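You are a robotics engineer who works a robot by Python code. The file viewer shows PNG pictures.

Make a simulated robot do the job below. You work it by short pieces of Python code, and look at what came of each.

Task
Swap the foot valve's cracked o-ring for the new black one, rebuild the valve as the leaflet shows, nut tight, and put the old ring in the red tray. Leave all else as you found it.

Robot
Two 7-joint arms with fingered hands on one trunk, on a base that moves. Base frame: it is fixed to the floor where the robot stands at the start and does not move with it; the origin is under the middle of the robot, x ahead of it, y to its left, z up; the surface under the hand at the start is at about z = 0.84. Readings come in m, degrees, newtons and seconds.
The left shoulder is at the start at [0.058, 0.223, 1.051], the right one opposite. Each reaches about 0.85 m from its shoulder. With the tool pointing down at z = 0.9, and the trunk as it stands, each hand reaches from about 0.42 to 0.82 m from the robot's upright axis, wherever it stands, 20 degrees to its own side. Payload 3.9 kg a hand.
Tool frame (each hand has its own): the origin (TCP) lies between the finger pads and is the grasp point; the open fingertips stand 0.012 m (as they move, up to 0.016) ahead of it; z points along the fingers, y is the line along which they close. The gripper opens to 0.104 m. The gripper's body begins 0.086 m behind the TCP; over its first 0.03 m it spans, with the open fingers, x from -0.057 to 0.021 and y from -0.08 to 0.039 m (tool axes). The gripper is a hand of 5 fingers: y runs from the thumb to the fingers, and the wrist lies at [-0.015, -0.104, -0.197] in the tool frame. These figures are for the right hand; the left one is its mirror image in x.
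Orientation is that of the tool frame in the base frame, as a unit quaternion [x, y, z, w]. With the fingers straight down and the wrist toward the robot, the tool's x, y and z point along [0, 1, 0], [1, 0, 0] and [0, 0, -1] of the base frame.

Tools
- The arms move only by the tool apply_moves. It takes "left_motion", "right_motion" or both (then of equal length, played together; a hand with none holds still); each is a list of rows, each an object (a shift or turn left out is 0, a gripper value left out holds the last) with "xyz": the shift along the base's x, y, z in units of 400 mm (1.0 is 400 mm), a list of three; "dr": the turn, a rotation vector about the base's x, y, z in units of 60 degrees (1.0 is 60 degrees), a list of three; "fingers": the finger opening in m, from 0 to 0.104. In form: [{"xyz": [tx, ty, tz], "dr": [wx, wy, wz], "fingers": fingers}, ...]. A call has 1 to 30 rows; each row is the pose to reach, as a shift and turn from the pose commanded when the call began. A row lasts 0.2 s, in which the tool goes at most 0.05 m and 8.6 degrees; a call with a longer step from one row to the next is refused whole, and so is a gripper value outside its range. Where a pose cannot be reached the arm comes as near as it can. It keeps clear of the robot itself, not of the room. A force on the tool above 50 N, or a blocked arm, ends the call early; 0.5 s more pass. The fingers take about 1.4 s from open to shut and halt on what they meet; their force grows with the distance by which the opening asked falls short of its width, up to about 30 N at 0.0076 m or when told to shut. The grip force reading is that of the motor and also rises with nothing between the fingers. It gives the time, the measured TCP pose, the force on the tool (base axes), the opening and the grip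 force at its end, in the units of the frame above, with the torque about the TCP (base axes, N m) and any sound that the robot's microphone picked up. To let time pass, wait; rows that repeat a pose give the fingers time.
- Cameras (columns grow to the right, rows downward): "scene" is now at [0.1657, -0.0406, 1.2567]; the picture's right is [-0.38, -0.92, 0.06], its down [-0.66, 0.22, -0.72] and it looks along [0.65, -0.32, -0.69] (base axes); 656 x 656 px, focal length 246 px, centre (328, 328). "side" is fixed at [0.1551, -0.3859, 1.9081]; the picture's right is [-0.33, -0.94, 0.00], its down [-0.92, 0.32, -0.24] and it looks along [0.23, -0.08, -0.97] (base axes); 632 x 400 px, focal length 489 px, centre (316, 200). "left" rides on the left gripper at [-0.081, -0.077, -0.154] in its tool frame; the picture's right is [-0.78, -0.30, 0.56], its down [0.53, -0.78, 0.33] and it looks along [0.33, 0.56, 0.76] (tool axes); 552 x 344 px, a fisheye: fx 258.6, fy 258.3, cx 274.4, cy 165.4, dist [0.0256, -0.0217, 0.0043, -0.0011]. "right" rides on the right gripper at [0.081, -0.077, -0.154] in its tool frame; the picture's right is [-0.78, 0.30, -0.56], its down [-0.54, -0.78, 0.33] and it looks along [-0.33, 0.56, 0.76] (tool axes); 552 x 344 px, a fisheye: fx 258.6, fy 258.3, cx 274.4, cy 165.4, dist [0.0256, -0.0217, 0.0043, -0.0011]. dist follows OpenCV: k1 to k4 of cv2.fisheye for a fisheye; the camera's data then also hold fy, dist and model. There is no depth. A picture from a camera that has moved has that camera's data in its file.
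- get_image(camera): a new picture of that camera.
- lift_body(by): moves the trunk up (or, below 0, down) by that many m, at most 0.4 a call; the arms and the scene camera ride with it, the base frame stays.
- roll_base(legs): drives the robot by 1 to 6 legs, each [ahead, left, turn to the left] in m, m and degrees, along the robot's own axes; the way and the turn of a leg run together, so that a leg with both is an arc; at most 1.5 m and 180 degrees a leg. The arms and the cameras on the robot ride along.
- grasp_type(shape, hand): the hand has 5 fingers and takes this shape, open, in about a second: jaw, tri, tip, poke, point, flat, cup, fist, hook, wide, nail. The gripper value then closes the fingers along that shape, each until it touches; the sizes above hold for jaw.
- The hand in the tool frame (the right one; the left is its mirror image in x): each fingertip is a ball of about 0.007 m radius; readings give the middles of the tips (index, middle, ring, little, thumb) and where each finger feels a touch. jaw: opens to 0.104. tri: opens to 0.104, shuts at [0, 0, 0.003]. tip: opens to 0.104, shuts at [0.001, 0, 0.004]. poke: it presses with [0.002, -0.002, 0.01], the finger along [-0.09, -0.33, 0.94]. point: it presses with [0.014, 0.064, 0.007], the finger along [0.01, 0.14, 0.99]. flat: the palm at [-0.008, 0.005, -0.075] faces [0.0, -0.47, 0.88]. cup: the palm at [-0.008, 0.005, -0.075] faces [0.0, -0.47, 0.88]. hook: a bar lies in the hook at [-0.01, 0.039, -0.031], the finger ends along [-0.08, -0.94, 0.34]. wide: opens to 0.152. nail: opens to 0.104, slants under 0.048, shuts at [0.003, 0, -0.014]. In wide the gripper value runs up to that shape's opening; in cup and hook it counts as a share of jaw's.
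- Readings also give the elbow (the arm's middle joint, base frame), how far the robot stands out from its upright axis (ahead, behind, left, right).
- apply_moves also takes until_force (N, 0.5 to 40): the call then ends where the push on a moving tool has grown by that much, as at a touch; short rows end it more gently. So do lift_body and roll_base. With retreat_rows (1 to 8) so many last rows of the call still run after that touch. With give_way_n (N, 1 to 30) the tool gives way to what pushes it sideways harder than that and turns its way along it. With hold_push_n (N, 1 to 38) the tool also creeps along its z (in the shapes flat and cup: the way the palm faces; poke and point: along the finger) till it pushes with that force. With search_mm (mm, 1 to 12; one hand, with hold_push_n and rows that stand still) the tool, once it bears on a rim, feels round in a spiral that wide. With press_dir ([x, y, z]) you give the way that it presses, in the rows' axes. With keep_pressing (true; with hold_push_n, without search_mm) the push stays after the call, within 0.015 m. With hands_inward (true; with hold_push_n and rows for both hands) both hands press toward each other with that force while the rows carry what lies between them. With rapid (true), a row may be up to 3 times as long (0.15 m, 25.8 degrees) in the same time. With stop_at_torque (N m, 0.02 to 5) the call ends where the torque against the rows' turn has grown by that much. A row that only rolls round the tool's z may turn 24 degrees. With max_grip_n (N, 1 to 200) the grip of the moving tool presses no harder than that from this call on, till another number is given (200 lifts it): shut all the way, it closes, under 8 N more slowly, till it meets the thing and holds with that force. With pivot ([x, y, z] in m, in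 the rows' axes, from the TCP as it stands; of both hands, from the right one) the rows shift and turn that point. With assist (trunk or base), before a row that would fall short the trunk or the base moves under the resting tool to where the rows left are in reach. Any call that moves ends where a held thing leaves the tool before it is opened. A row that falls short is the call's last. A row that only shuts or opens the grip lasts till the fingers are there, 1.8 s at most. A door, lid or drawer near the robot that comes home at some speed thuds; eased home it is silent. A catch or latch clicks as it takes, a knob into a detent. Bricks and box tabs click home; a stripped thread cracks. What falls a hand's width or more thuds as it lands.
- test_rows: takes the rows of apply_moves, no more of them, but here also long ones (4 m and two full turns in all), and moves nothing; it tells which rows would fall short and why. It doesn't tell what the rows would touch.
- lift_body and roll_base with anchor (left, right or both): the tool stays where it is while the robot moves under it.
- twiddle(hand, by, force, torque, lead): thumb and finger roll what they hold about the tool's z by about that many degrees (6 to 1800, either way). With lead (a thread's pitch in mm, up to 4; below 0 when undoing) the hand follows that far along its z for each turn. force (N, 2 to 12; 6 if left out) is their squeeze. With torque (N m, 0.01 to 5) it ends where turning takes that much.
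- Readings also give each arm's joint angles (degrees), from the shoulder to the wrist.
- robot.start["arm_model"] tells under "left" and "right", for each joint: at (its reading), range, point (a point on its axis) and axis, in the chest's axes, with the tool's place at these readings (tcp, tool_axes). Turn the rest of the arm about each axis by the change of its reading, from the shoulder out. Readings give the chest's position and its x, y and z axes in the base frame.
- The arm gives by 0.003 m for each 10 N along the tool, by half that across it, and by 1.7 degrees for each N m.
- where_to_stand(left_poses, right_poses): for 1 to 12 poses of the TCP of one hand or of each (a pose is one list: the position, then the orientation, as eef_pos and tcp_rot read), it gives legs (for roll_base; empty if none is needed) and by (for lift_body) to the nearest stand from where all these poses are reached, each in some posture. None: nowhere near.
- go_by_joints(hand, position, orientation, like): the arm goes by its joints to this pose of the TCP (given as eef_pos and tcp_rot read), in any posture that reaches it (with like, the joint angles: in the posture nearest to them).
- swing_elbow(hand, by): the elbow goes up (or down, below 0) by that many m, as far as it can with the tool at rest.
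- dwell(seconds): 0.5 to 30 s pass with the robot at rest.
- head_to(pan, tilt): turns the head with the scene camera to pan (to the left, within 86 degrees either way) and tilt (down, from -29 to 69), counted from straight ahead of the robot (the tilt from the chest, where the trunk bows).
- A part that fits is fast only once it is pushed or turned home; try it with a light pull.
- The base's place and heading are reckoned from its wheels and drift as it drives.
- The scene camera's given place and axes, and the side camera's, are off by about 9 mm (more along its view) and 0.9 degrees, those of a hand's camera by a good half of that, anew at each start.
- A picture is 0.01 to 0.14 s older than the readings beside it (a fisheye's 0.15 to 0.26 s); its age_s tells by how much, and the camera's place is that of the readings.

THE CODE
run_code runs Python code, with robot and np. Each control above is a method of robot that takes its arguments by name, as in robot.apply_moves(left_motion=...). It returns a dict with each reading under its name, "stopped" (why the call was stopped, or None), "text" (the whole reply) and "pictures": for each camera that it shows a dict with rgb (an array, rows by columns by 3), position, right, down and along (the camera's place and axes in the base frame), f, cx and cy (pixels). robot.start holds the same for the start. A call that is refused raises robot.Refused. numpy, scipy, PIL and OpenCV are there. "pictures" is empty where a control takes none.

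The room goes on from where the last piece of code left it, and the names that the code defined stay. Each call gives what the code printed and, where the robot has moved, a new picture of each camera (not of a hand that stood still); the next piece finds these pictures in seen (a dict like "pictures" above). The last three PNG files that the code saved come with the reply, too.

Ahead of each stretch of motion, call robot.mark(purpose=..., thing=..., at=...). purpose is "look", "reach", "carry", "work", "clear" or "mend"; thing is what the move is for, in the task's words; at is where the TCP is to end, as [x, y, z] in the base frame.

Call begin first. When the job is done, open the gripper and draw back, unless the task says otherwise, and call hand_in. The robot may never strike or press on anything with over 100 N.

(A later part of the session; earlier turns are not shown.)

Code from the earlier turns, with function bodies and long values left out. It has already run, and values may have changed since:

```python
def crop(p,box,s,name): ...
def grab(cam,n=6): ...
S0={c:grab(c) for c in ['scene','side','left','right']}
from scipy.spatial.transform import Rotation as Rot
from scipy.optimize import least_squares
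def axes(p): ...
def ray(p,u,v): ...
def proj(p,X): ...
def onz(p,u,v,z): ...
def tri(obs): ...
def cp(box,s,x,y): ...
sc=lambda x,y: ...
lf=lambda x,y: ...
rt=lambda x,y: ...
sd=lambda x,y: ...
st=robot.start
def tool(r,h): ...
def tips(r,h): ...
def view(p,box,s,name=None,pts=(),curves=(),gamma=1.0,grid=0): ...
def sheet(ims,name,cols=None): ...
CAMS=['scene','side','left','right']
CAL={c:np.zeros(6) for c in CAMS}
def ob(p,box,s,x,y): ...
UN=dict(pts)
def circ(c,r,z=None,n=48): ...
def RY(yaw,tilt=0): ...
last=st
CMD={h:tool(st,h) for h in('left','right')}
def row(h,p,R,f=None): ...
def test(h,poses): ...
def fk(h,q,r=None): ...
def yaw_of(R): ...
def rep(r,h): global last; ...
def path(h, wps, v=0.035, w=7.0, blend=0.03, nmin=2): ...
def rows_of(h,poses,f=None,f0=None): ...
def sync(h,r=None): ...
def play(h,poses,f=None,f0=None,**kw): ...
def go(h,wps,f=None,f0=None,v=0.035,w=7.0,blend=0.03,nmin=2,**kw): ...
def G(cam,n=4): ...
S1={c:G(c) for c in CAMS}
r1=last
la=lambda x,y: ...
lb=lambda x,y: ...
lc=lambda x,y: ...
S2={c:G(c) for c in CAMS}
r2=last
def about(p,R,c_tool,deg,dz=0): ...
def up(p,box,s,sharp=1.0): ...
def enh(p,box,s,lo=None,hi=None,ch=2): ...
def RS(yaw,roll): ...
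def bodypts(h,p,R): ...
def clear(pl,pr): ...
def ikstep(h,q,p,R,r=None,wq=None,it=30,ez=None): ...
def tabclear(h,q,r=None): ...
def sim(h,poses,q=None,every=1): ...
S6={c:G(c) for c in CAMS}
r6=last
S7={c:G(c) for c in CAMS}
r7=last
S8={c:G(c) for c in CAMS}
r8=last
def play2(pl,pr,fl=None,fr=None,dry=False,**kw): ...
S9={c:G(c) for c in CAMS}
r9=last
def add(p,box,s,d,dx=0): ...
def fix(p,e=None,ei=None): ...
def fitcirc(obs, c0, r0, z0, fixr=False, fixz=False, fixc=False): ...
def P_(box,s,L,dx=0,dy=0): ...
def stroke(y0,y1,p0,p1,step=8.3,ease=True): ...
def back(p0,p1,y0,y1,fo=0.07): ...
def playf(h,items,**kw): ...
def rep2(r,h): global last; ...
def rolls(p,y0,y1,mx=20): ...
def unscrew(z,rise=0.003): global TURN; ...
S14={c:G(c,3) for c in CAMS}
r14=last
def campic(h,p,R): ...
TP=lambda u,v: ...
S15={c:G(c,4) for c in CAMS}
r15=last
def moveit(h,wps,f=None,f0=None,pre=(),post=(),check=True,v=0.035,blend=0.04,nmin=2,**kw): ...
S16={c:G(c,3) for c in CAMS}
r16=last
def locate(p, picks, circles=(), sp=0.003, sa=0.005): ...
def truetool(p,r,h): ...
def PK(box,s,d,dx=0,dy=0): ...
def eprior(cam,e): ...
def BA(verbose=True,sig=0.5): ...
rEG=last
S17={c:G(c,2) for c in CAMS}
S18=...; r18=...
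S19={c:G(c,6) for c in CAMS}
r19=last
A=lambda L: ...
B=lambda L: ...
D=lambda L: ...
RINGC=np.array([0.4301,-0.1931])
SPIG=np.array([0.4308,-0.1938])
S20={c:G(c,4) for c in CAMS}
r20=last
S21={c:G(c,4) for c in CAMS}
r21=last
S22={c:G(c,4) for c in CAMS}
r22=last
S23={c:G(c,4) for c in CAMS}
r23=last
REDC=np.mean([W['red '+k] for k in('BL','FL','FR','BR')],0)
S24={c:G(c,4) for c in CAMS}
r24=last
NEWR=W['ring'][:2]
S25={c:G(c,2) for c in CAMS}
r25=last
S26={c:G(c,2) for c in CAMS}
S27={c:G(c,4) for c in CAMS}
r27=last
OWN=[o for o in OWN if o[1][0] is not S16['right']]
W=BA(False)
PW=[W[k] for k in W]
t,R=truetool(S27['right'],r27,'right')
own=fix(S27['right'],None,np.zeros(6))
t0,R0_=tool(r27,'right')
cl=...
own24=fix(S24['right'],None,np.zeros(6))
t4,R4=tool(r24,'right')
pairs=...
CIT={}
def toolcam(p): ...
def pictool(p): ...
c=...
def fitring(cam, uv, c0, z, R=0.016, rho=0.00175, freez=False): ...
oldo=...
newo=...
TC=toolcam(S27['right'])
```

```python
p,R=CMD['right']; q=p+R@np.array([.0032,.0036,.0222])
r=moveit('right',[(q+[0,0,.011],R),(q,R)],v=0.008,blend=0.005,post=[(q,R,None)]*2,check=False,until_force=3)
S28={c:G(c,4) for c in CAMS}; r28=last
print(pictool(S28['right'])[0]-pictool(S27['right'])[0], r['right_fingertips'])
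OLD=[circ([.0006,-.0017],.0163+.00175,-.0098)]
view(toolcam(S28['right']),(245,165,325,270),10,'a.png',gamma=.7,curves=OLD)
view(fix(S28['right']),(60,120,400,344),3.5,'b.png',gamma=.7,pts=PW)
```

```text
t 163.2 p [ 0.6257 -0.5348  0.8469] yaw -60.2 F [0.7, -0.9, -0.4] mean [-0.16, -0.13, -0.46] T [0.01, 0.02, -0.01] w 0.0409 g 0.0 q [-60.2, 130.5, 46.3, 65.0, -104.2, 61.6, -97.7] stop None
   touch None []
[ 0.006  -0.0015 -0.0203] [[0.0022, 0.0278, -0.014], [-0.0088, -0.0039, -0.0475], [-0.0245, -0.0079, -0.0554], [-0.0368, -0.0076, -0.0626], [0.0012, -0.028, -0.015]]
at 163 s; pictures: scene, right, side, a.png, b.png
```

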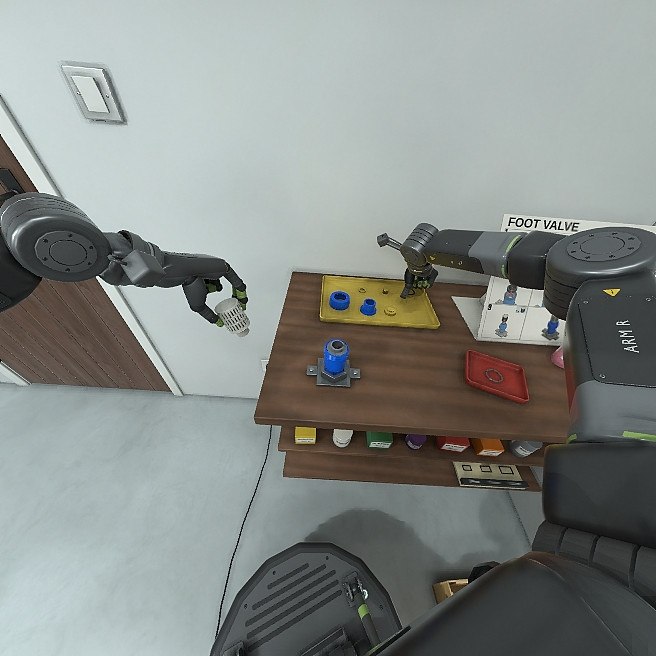

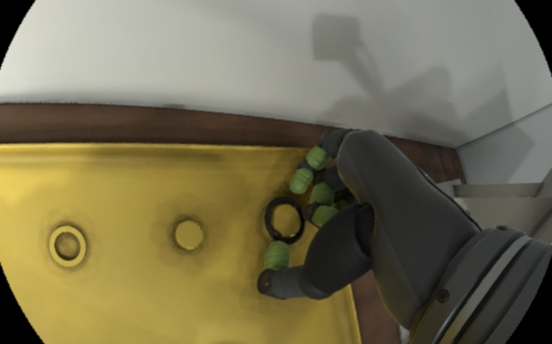

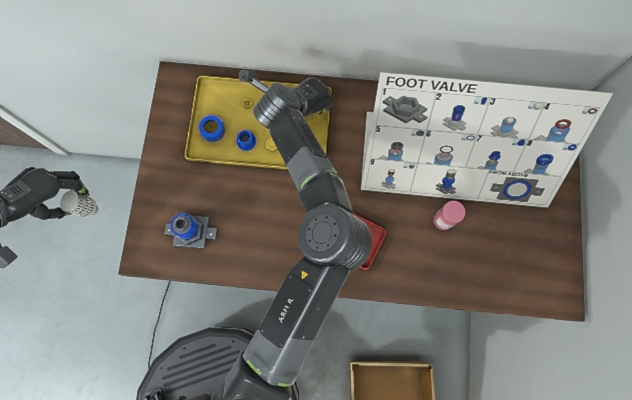

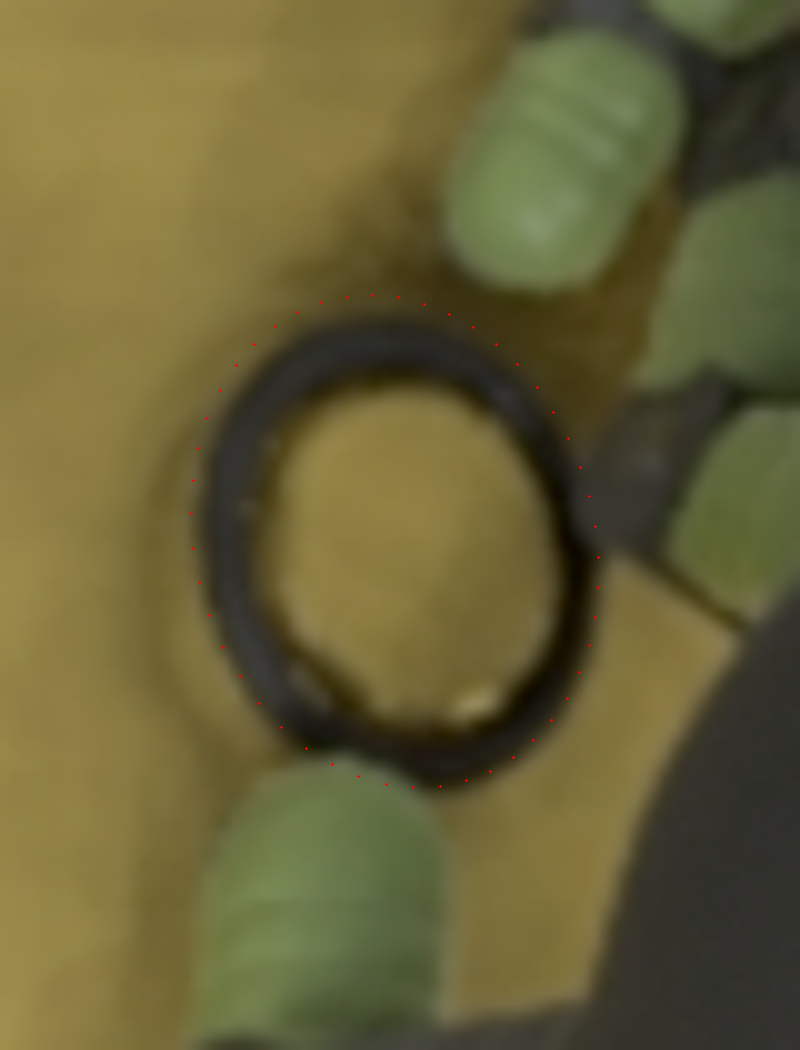

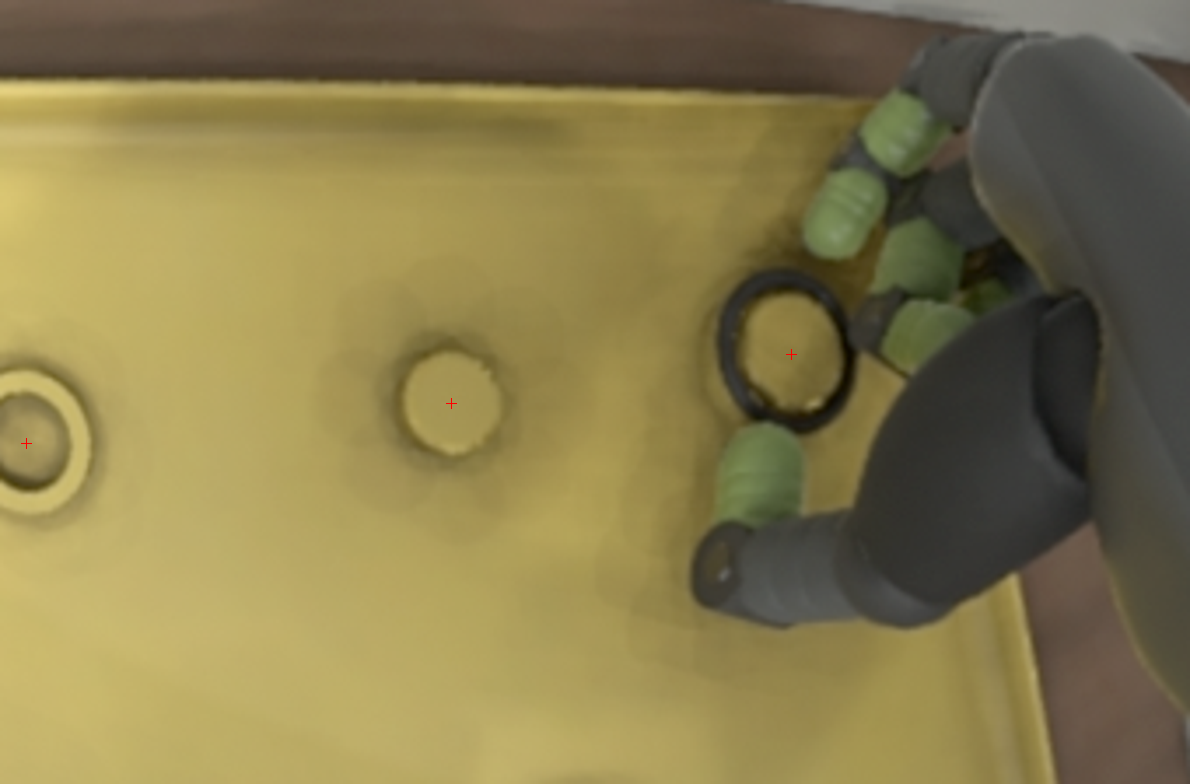

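```python
p,R=CMD['right']; q=p+R@np.array([-.0014,0,.0034])
r=playf('right',[((p+q)/2,R,None),(q,R,None),(q,R,0.0),(q,R,0.0),(q,R,0.0)],max_grip_n=5); print(r['right_fingertips'])
S29={c:G(c,4) for c in CAMS}; r29=last
print(pictool(S29['right'])[0])
view(toolcam(S29['right']),(245,165,325,270),10,'a.png',gamma=.7,curves=OLD)
```

```text
t 164.9 p [ 0.625  -0.5338  0.844 ] yaw -60.2 F [-1.2, 0.3, 1.8] mean [-0.13, -0.04, 0.9] T [0.06, 0.01, -0.04] w 0.0296 g 4.2 q [-60.3, 130.3, 46.1, 65.4, -104.4, 61.4, -97.3] stop None
   touch [[0.0021, 0.0159, -0.012], None, None, None, [0.001, -0.0188, -0.0107]] []
[[0.0015, 0.0216, -0.0137], [-0.0094, -0.0055, -0.0543], [-0.0243, -0.0069, -0.0615], [-0.0354, -0.0091, -0.0669], [0.0012, -0.0254, -0.014]]
[ 0.6247 -0.5322  0.8437]
at 165 s; pictures: scene, right, side, a.png
```

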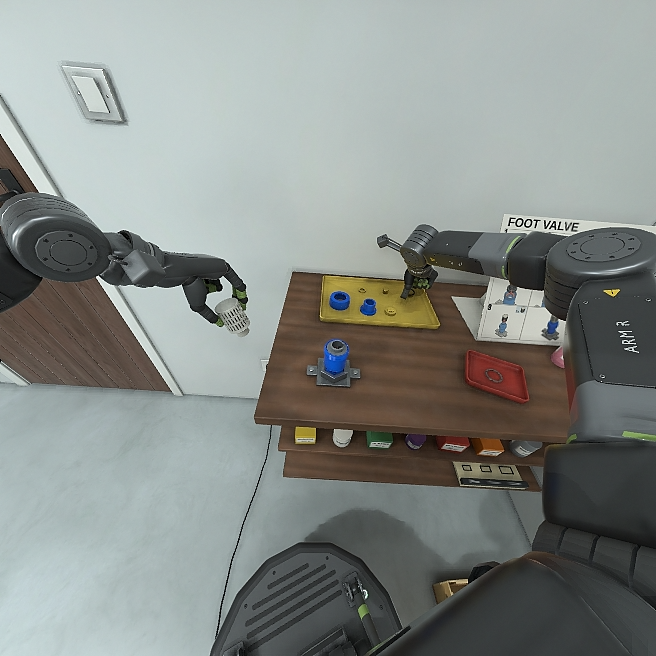

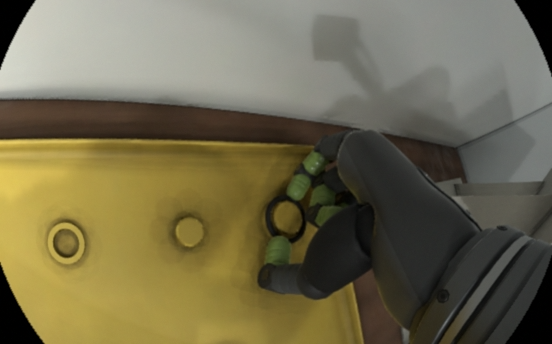

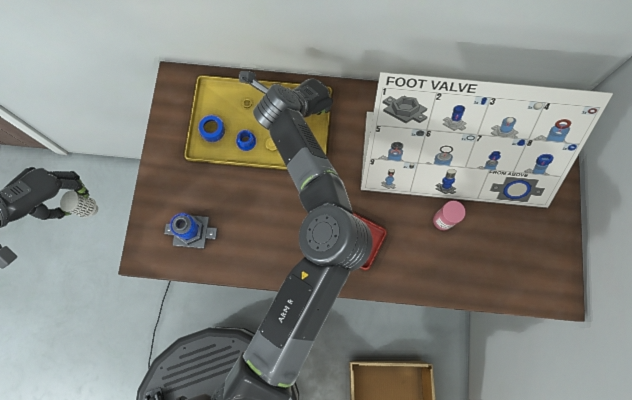

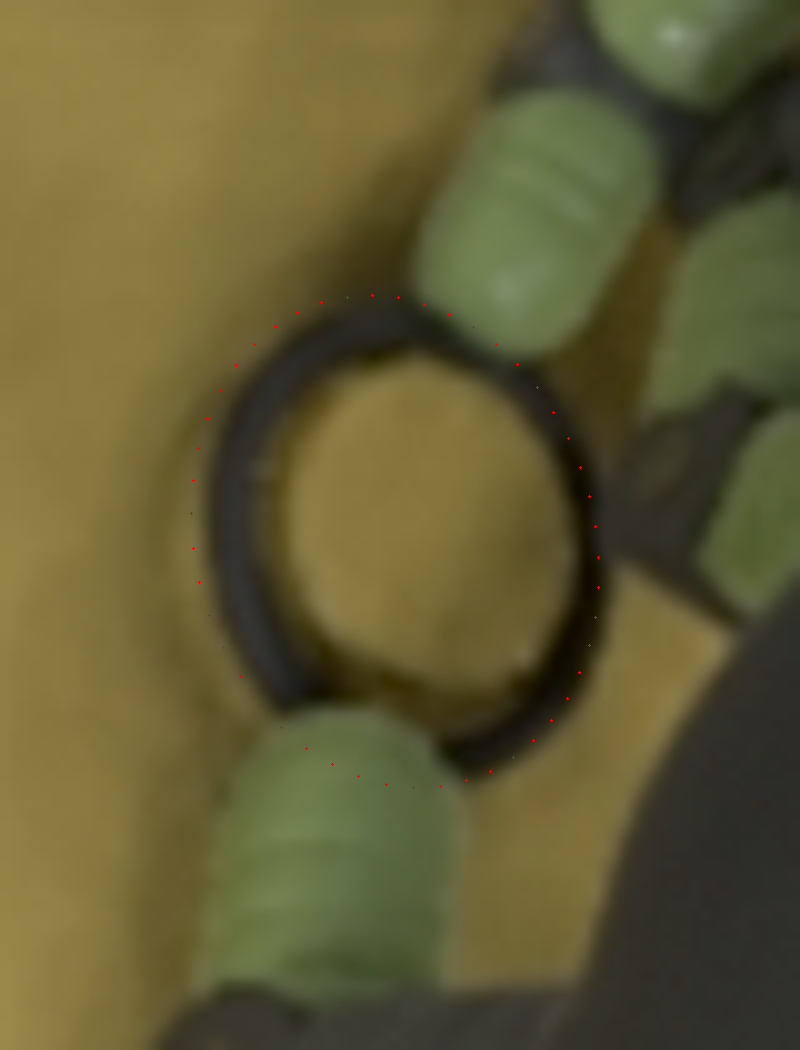

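```python
robot.mark(purpose='carry',thing='new black o-ring',at=[*SPIG.tolist(),0.917])
p,R=CMD['right']
r=playf('right',[(p+[0,0,z],R,None) for z in(.002,.005,.009,.015,.022,.027,.028)]); print(r['right_fingertips'])
S30={c:G(c,4) for c in CAMS}; r30=last
view(toolcam(S30['right']),(225,165,325,270),10,'a.png',gamma=.7,curves=OLD)
```

```text
t 166.5 p [ 0.6236 -0.5355  0.8709] yaw -60.2 F [-0.9, -0.3, 0.5] mean None T [-0.01, 0.01, 0.04] w 0.0289 g 4.6 q [-57.1, 130.3, 45.9, 65.5, -103.0, 63.7, -99.4] stop None
   touch [[0.0009, 0.0171, -0.0091], None, None, None, [0.0014, -0.0174, -0.0091]] []
[[0.002, 0.0209, -0.0133], [-0.009, -0.0032, -0.056], [-0.0247, -0.0065, -0.0639], [-0.0354, -0.0059, -0.0694], [0.0022, -0.024, -0.0147]]
at 167 s; pictures: scene, right, side, a.png
```

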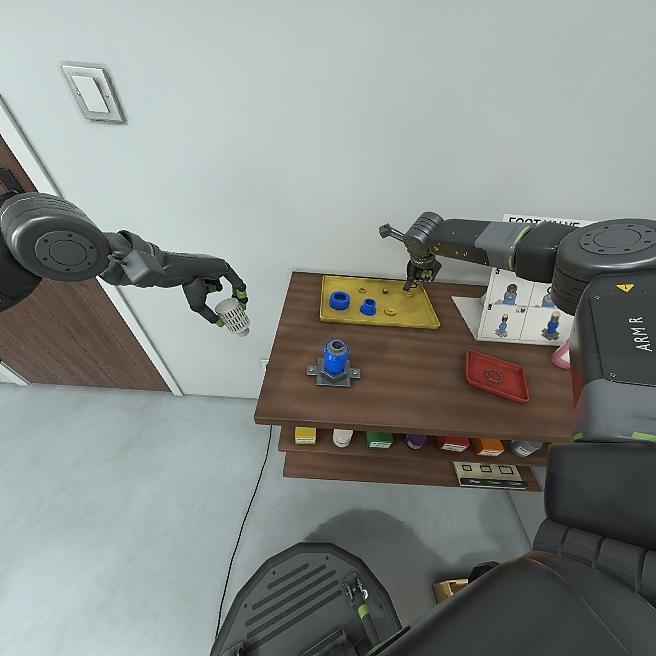

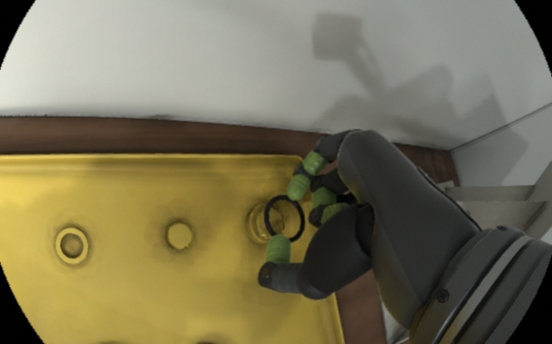

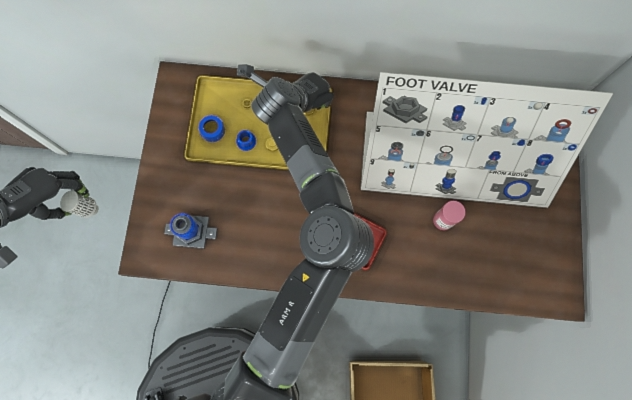

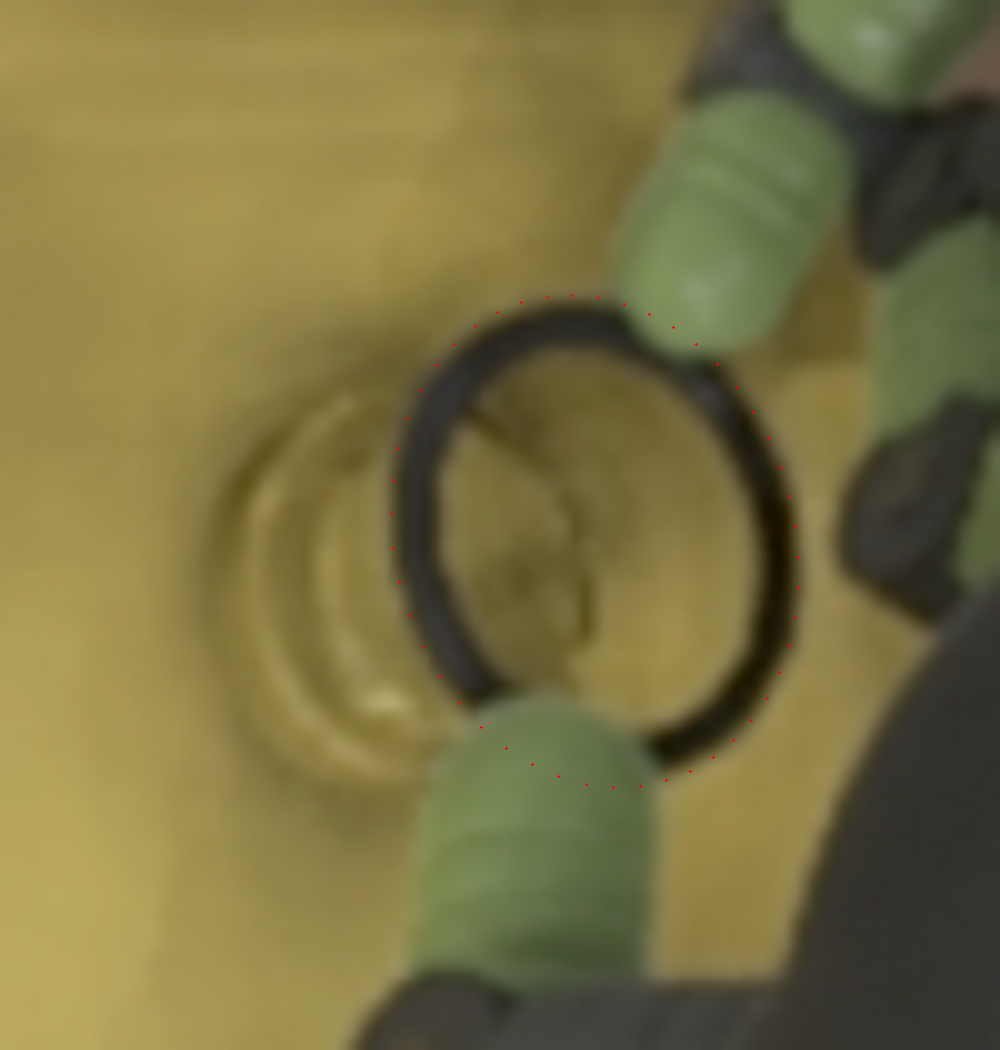

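```python
RV=RY(-5); q=np.array([0.4311,-0.1946,0.934])
r=moveit('right',[([0.60,-0.50,0.925],RY(-55)),([0.47,-0.26,0.975],RY(-15)),([q[0],q[1],0.962],RV),(q,RV)],blend=0.03,post=[(q,RV,None)]*2)
S31={c:G(c,4) for c in CAMS}; r31=last; print(pictool(S31['right'])[0])
CS=[circ(SPIG,.00984,.9336),circ(SPIG,.0193,.9245)]
sheet([view(fix(S31['right']),(180,170,320,290),7,gamma=.7,curves=CS,pts=PW),view(fix(S31['left']),(385,55,460,130),12,gamma=.75,curves=CS)],'a.png')
```

```text
rows 19 table 0.243 other 0.096 [ -36.  128.   54.  135. -108.   69.  -91.] every row is in reach
t 170.5 p [ 0.4307 -0.1959  0.9352] yaw -5.0 F [0.5, 0.6, 0.3] mean [0.16, 0.17, 0.18] T [0.0, -0.01, 0.01] w 0.0276 g 5.4 q [-33.6, 128.4, 53.3, 134.6, -106.1, 68.4, -91.5] stop None
   touch [[0.0008, 0.0158, -0.0092], None, None, None, [0.0031, -0.0187, -0.0087]] []
[ 0.4298 -0.1933  0.9338]
at 171 s; pictures: scene, right, side, a.png
```

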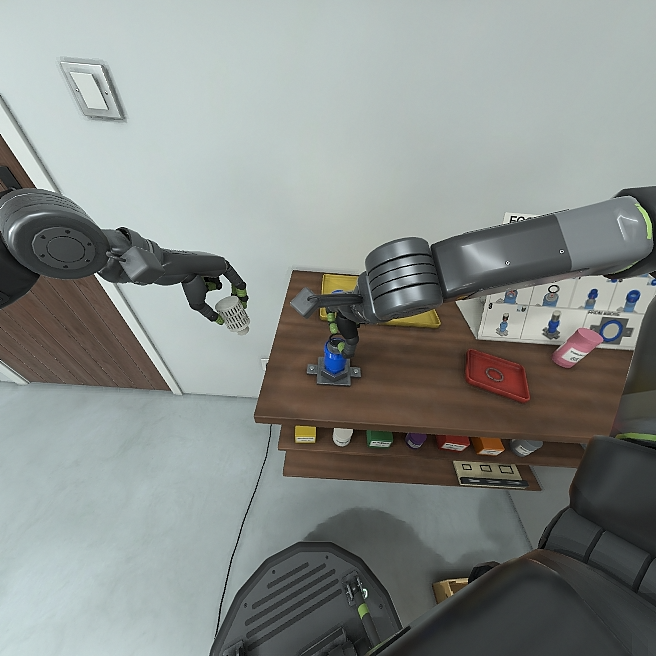

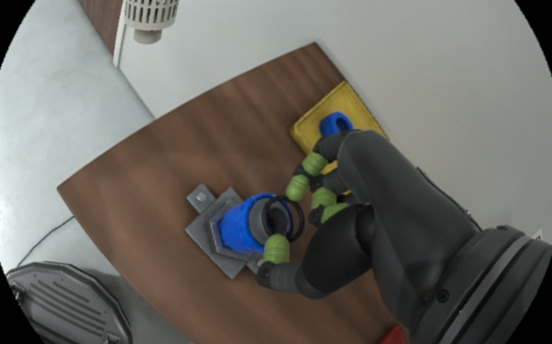

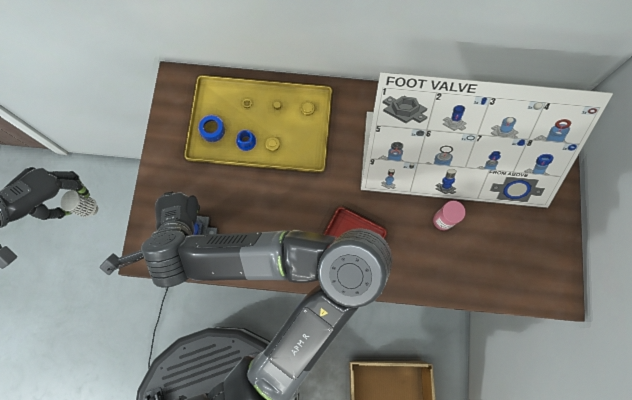

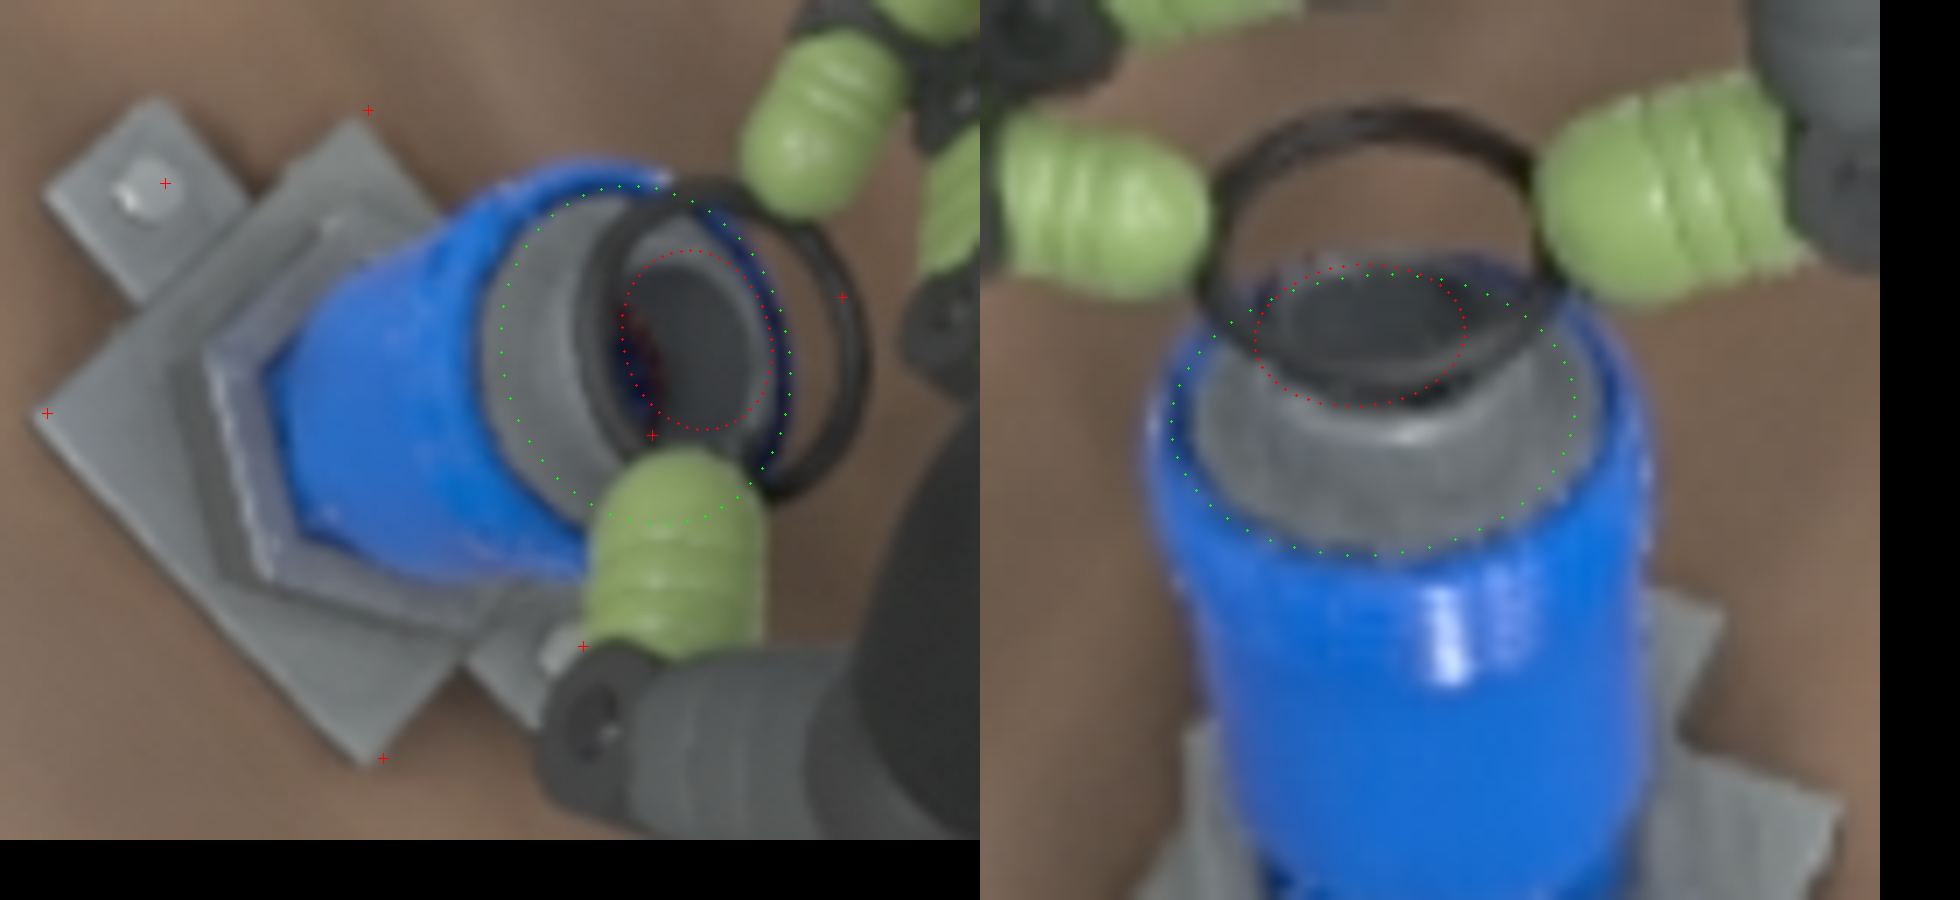

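```python
R31=locate(S31['right'],PK((180,170),7,{'bolt L':(148,188),'plate BL':(354,117),'plate FL':(30,418),'plate FR':(365,766)}),sp=.0015,sa=.003)
view(fix(S31['left']),(380,100,465,180),9,'b.png',gamma=.8,pts=PW)
L31=locate(S31['left'],PK((385,55),12,{'plate FR':(1843,805)},980),circles=[(SPIG,.0193,.9245,P_((385,55),12,[(1193,415),(1225,495),(1300,548),(1395,565),(1500,540),(1575,475),(1600,400)],980))],sp=.001,sa=.003)
cR=P_((180,170),7,[(483,350),(495,275),(540,215),(600,194),(500,440),(550,505)]); cL=P_((385,55),12,[(1193,415),(1225,495),(1300,548),(1395,565),(1500,540),(1575,475),(1600,400)],980)
car=fitcirc([(R31,cR),(L31,cL)],SPIG,.0193,.9245,fixr=True); print('carrier',car)
rR=P_((180,170),7,[(598,310),(612,250),(650,208),(700,192),(745,200),(810,240),(845,300),(857,360),(845,430),(810,475),(775,492),(610,390),(640,445)])
rL=P_((385,55),12,[(1213,265),(1230,200),(1290,145),(1380,120),(1470,138),(1525,180),(1545,290),(1490,360),(1385,392),(1290,372),(1230,325)],980)
rn=fitcirc([(R31,rR),(L31,rL)],SPIG,.0157,.943); print('ring',rn,'offset',rn[0]-car[0],rn[2]-car[2])
```

```text
right shift [ 1.2 -1.6  0.7] rot [ 0.05  0.07 -0.04] res [ 0.1  0.1 -0.2 -0.1  0.   0.1  0.2 -0.2]
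left shift [ 1.2 -0.1  0.5] rot [ 0.   -0.15 -0.03] res [0.1 0.4 0.1 0.4 0.  0.4 0.3 0.1 0.4]
carrier (array([ 0.4306, -0.1938]), 0.0193, np.float64(0.9243996746850632), 0.2953563806633456)
ring (array([ 0.4296, -0.1942]), np.float64(0.016476101103396704), np.float64(0.9434047566192767), 0.6799823268687655) offset [-0.001  -0.0004] 0.019005081934213464
at 171 s; pictures: b.png
```

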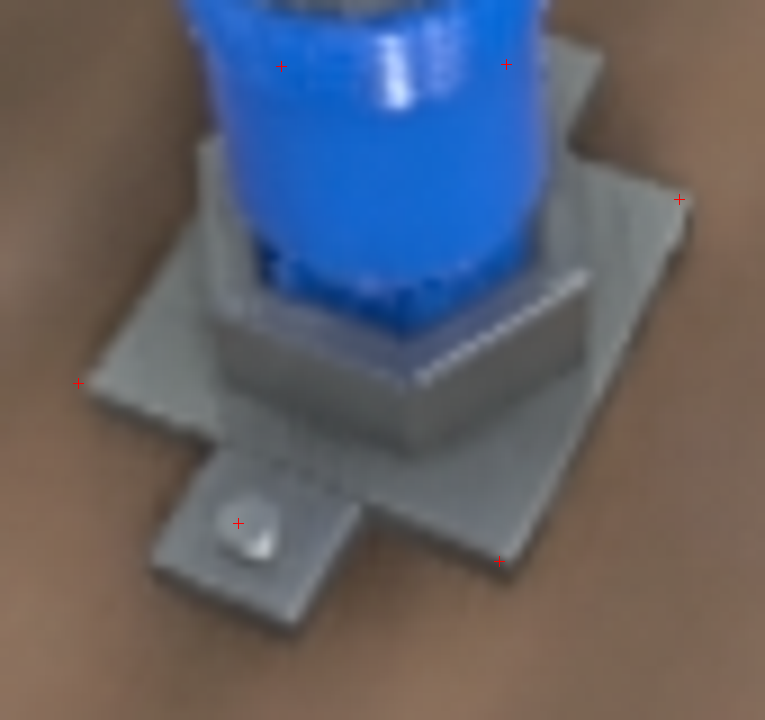

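```python
p,R=CMD['right']; q=p+[0.001,0.0003,0]
r=playf('right',[(q-[0,0,z],R,None) for z in np.arange(.002,.0221,.002)],until_force=2.2)
S32={c:G(c,4) for c in CAMS}; r32=last; print(pictool(S32['right'])[0])
sheet([view(fix(S32['right']),(210,160,330,270),8,gamma=.7),view(fix(S32['left']),(385,55,460,130),12,gamma=.75)],'a.png')
```

```text
t 173.1 p [ 0.4316 -0.1954  0.9185] yaw -5.0 F [0.5, -0.5, 0.5] mean None T [-0.03, -0.01, 0.03] w 0.0284 g 5.0 q [-35.6, 128.8, 51.7, 135.1, -109.7, 67.2, -89.2] stop stopped in row 10 (right hand): the force on the tool changed by as much as was asked; the commanded pose now lies on the row's line, as far along as the tool got
   touch [[0.0013, 0.0169, -0.0092], None, None, None, [0.0019, -0.0177, -0.0089]] []
[ 0.4321 -0.1937  0.9174]
at 173 s; pictures: scene, right, side, a.png
```

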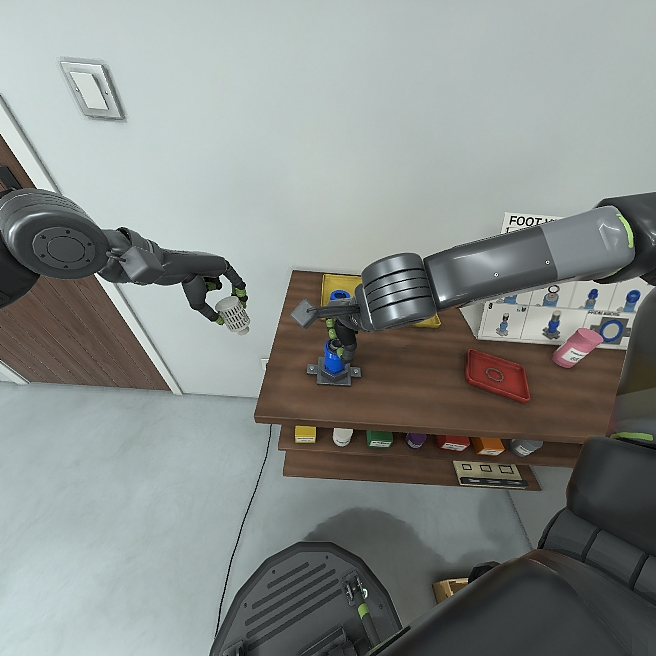

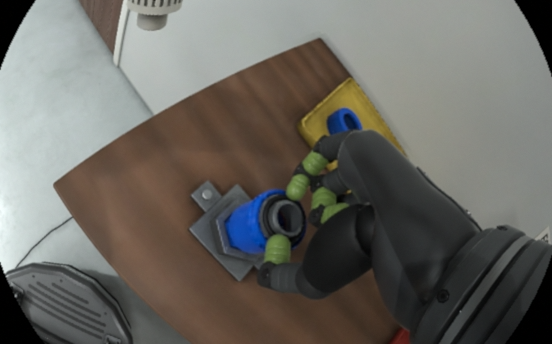

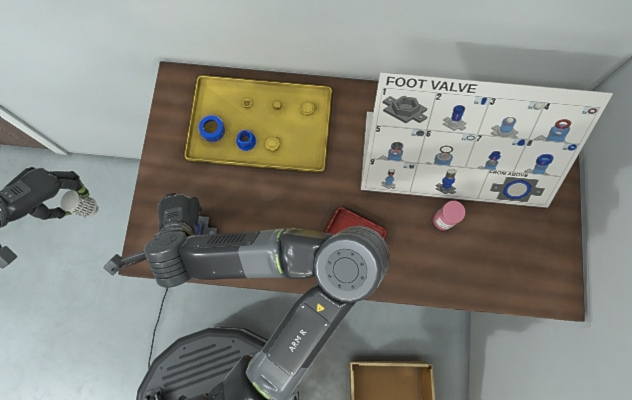

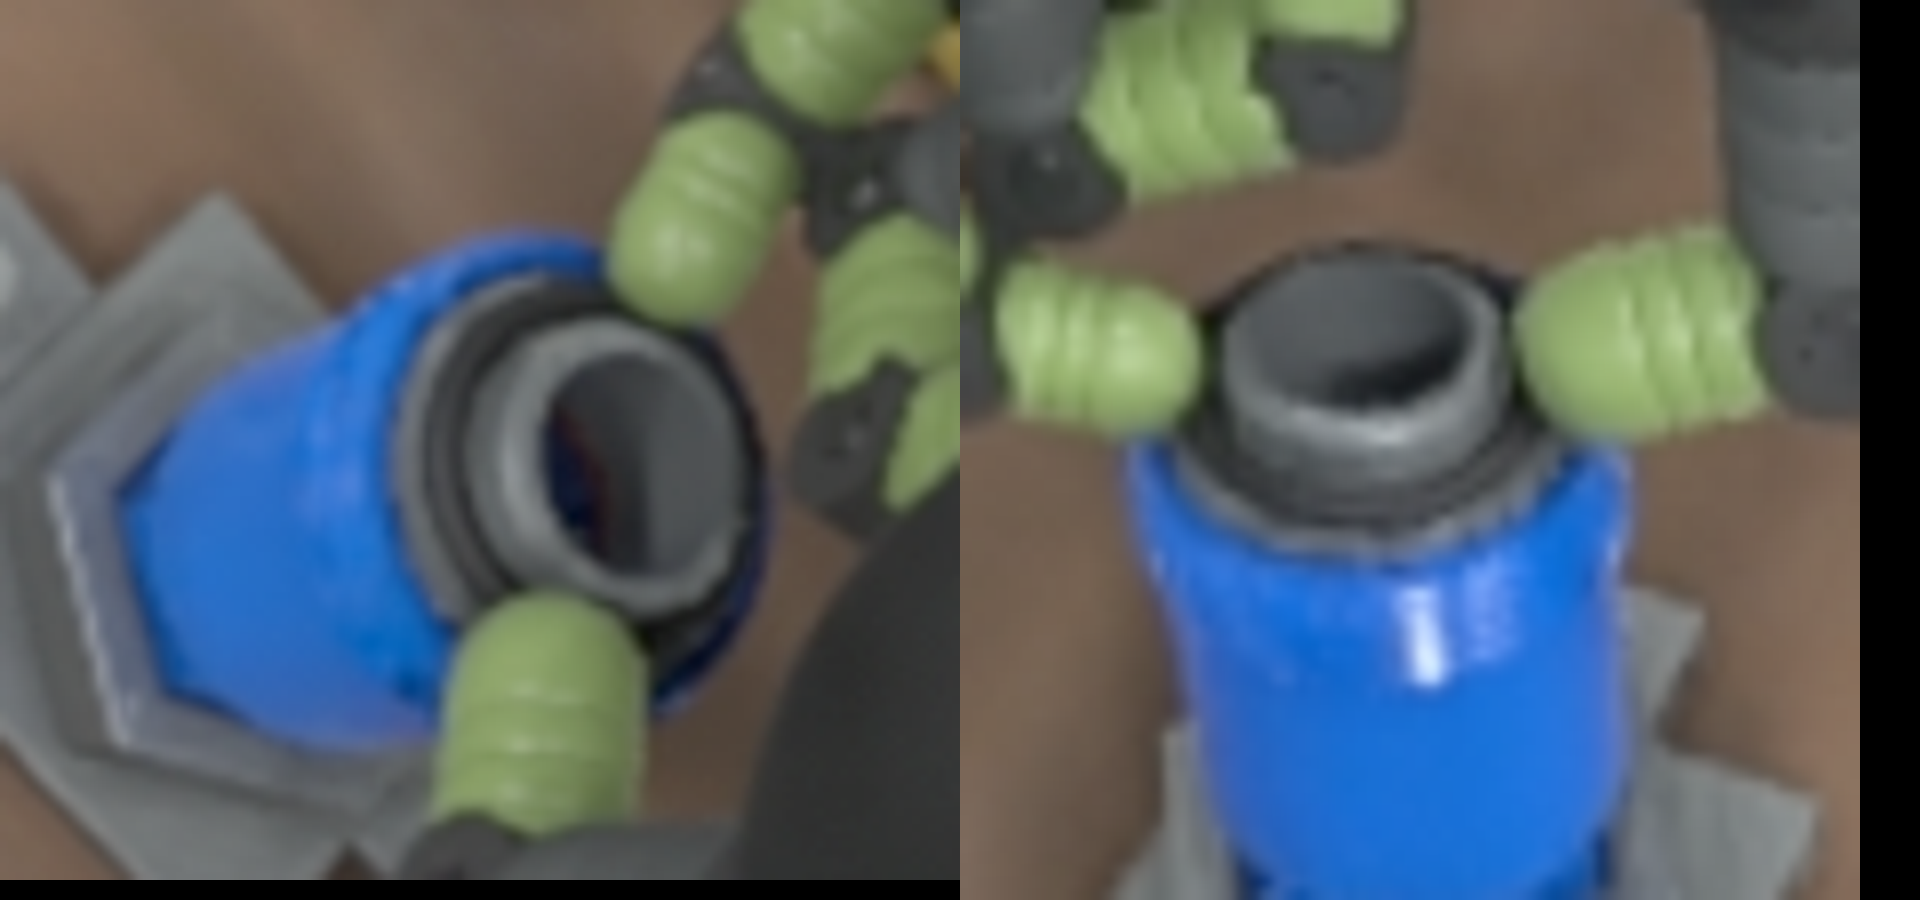

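```python
p,R=CMD['right']
robot.mark(purpose='clear',thing='new black o-ring',at=(p+[0.02,-0.02,.06]).tolist())
r=moveit('right',[(p+[0,0,.035],R),([0.47,-0.235,0.985],RY(-10))],pre=[(p,R,0.041),(p+[0,0,.002],R,0.041)],f=0.041,v=0.025,blend=0.02)
S33={c:G(c,4) for c in CAMS}; r33=last
u,v=proj(fix(S33['right']),[*SPIG,.925]); u=int(u);v=int(v)
sheet([view(fix(S33['right']),(u-40,v-35,u+40,v+40),12,gamma=.7),view(fix(S33['left']),(385,55,460,130),12,gamma=.75)],'a.png')
```

```text
rows 8 table 0.289 other 0.097 [ -29.  126.   53.  124.  -98.   71. -103.] every row is in reach
t 176.0 p [ 0.4701 -0.2332  0.9836] yaw -9.8 F [0.2, -0.3, -0.5] mean None T [-0.01, -0.02, 0.03] w 0.0414 g 0.0 q [-28.2, 126.7, 52.4, 124.2, -98.3, 69.8, -102.1] stop None
   touch None []
at 176 s; pictures: scene, right, side, a.png
```

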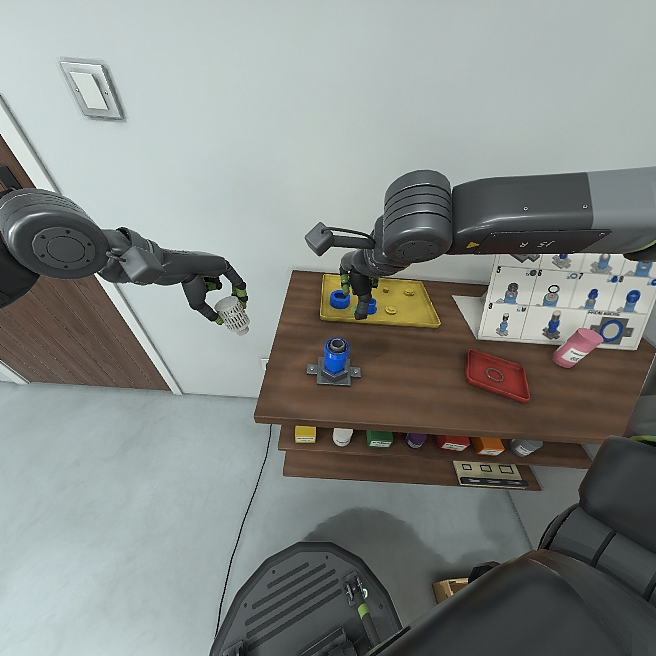

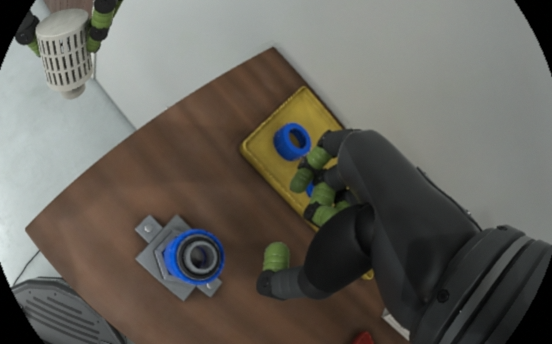

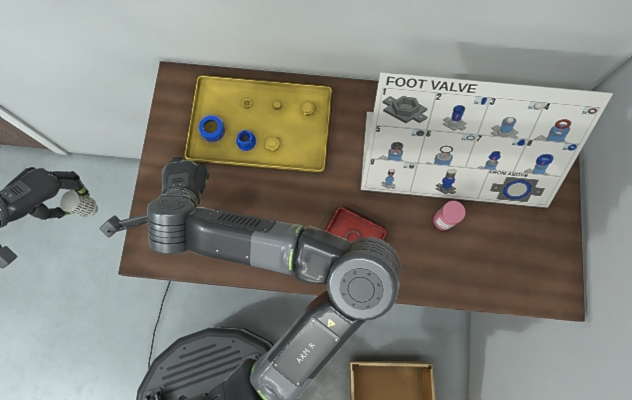

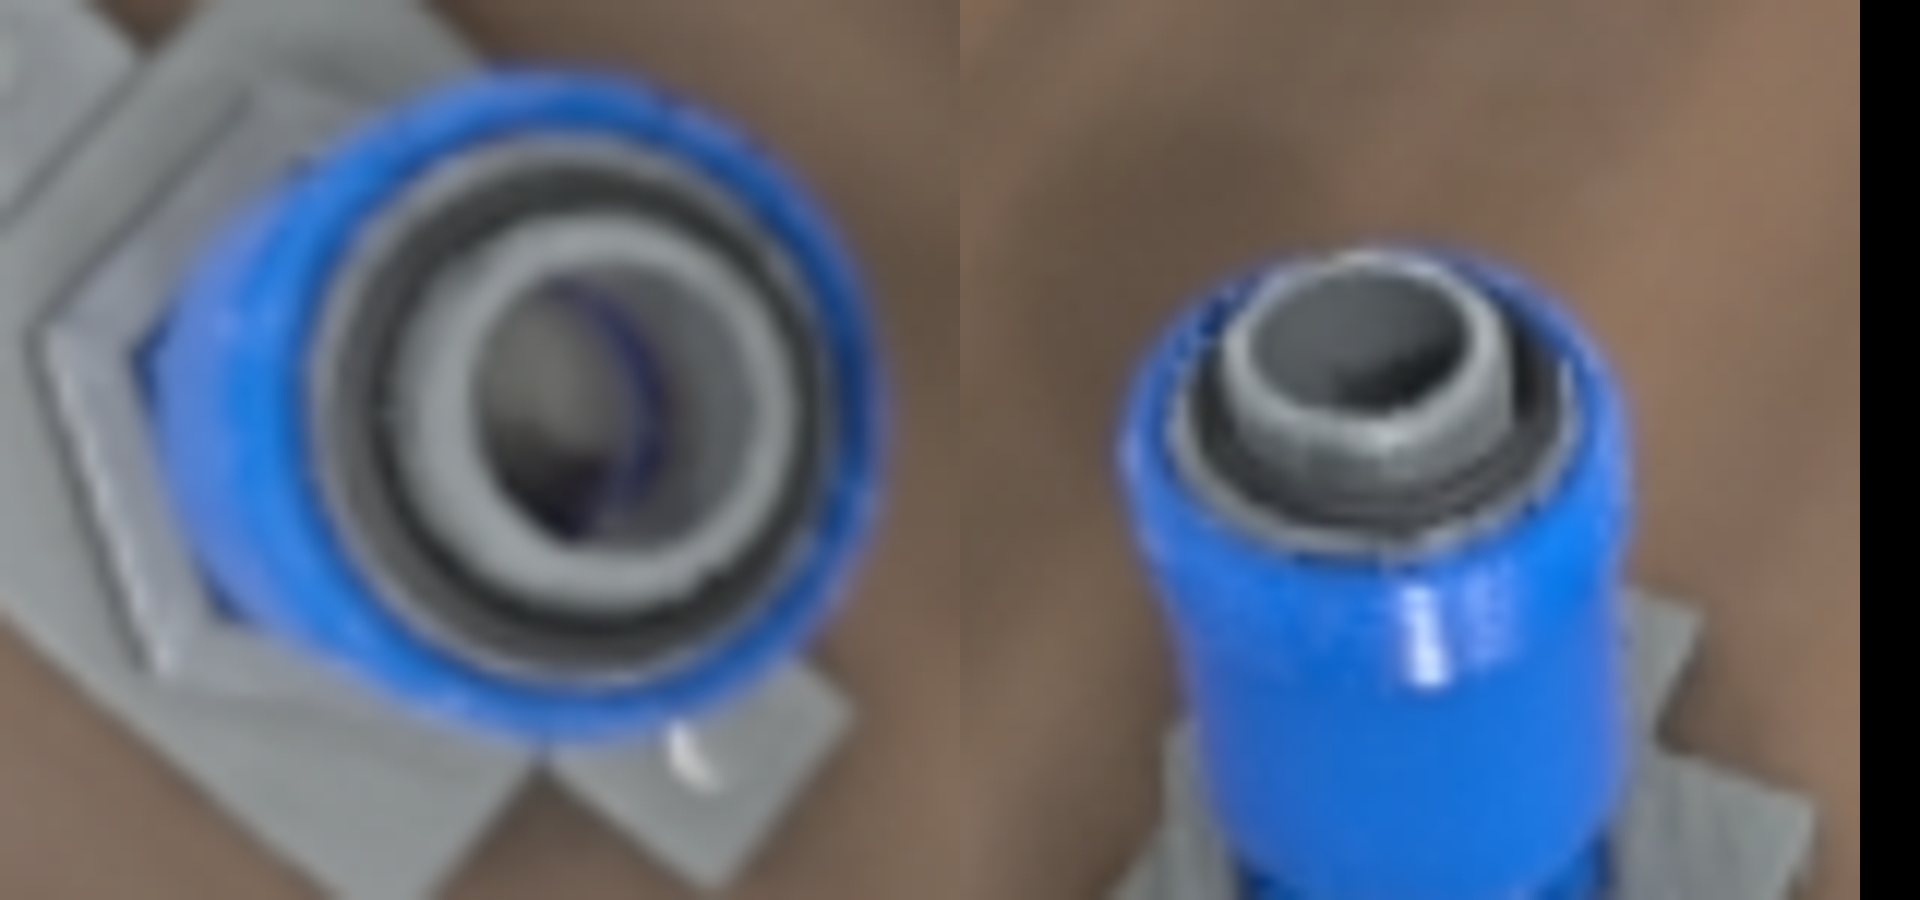

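```python
q=np.array([0.5952,-0.372,0.8675])
robot.mark(purpose='reach',thing='end piece',at=q.tolist())
r=robot.grasp_type(shape='tri',hand='right'); rep2(r,'right')
r=moveit('right',[([q[0]-.01,q[1]+.01,0.935],RY(-20)),([q[0],q[1],0.90],RY(-20)),(q,RY(-20))],f=0.05,blend=0.02,post=[(q,RY(-20),None)])
S34={c:G(c,3) for c in CAMS}; r34=last; print(pictool(S34['right'])[0],pictool(S19['right'])[0])
sheet([view(S34['right'],(220,150,340,290),7,gamma=.7),view(S19['right'],(220,150,340,290),7,gamma=.7)],'a.png')
```

```text
t 176.9 p [ 0.4701 -0.2331  0.9834] yaw -9.8 F [0.2, 0.2, -1.3] mean None T [0.0, 0.03, 0.0] w 0.0959 g 0.0 q [-28.2, 126.7, 52.4, 124.3, -98.4, 69.8, -102.0] stop None
   touch None []
rows 11 table 0.225 other 0.129 [ -48.  126.   44.   95. -108.   51. -112.] every row is in reach
t 179.4 p [ 0.5954 -0.3709  0.8649] yaw -19.8 F [-0.8, 0.2, 0.0] mean None T [-0.01, 0.01, -0.01] w 0.0504 g 0.0 q [-46.9, 125.7, 43.7, 96.1, -108.7, 51.7, -110.9] stop None
   touch None []
[ 0.5955 -0.372   0.8646] [ 0.595  -0.3718  0.8671]
at 179 s; pictures: scene, right, side, a.png
```

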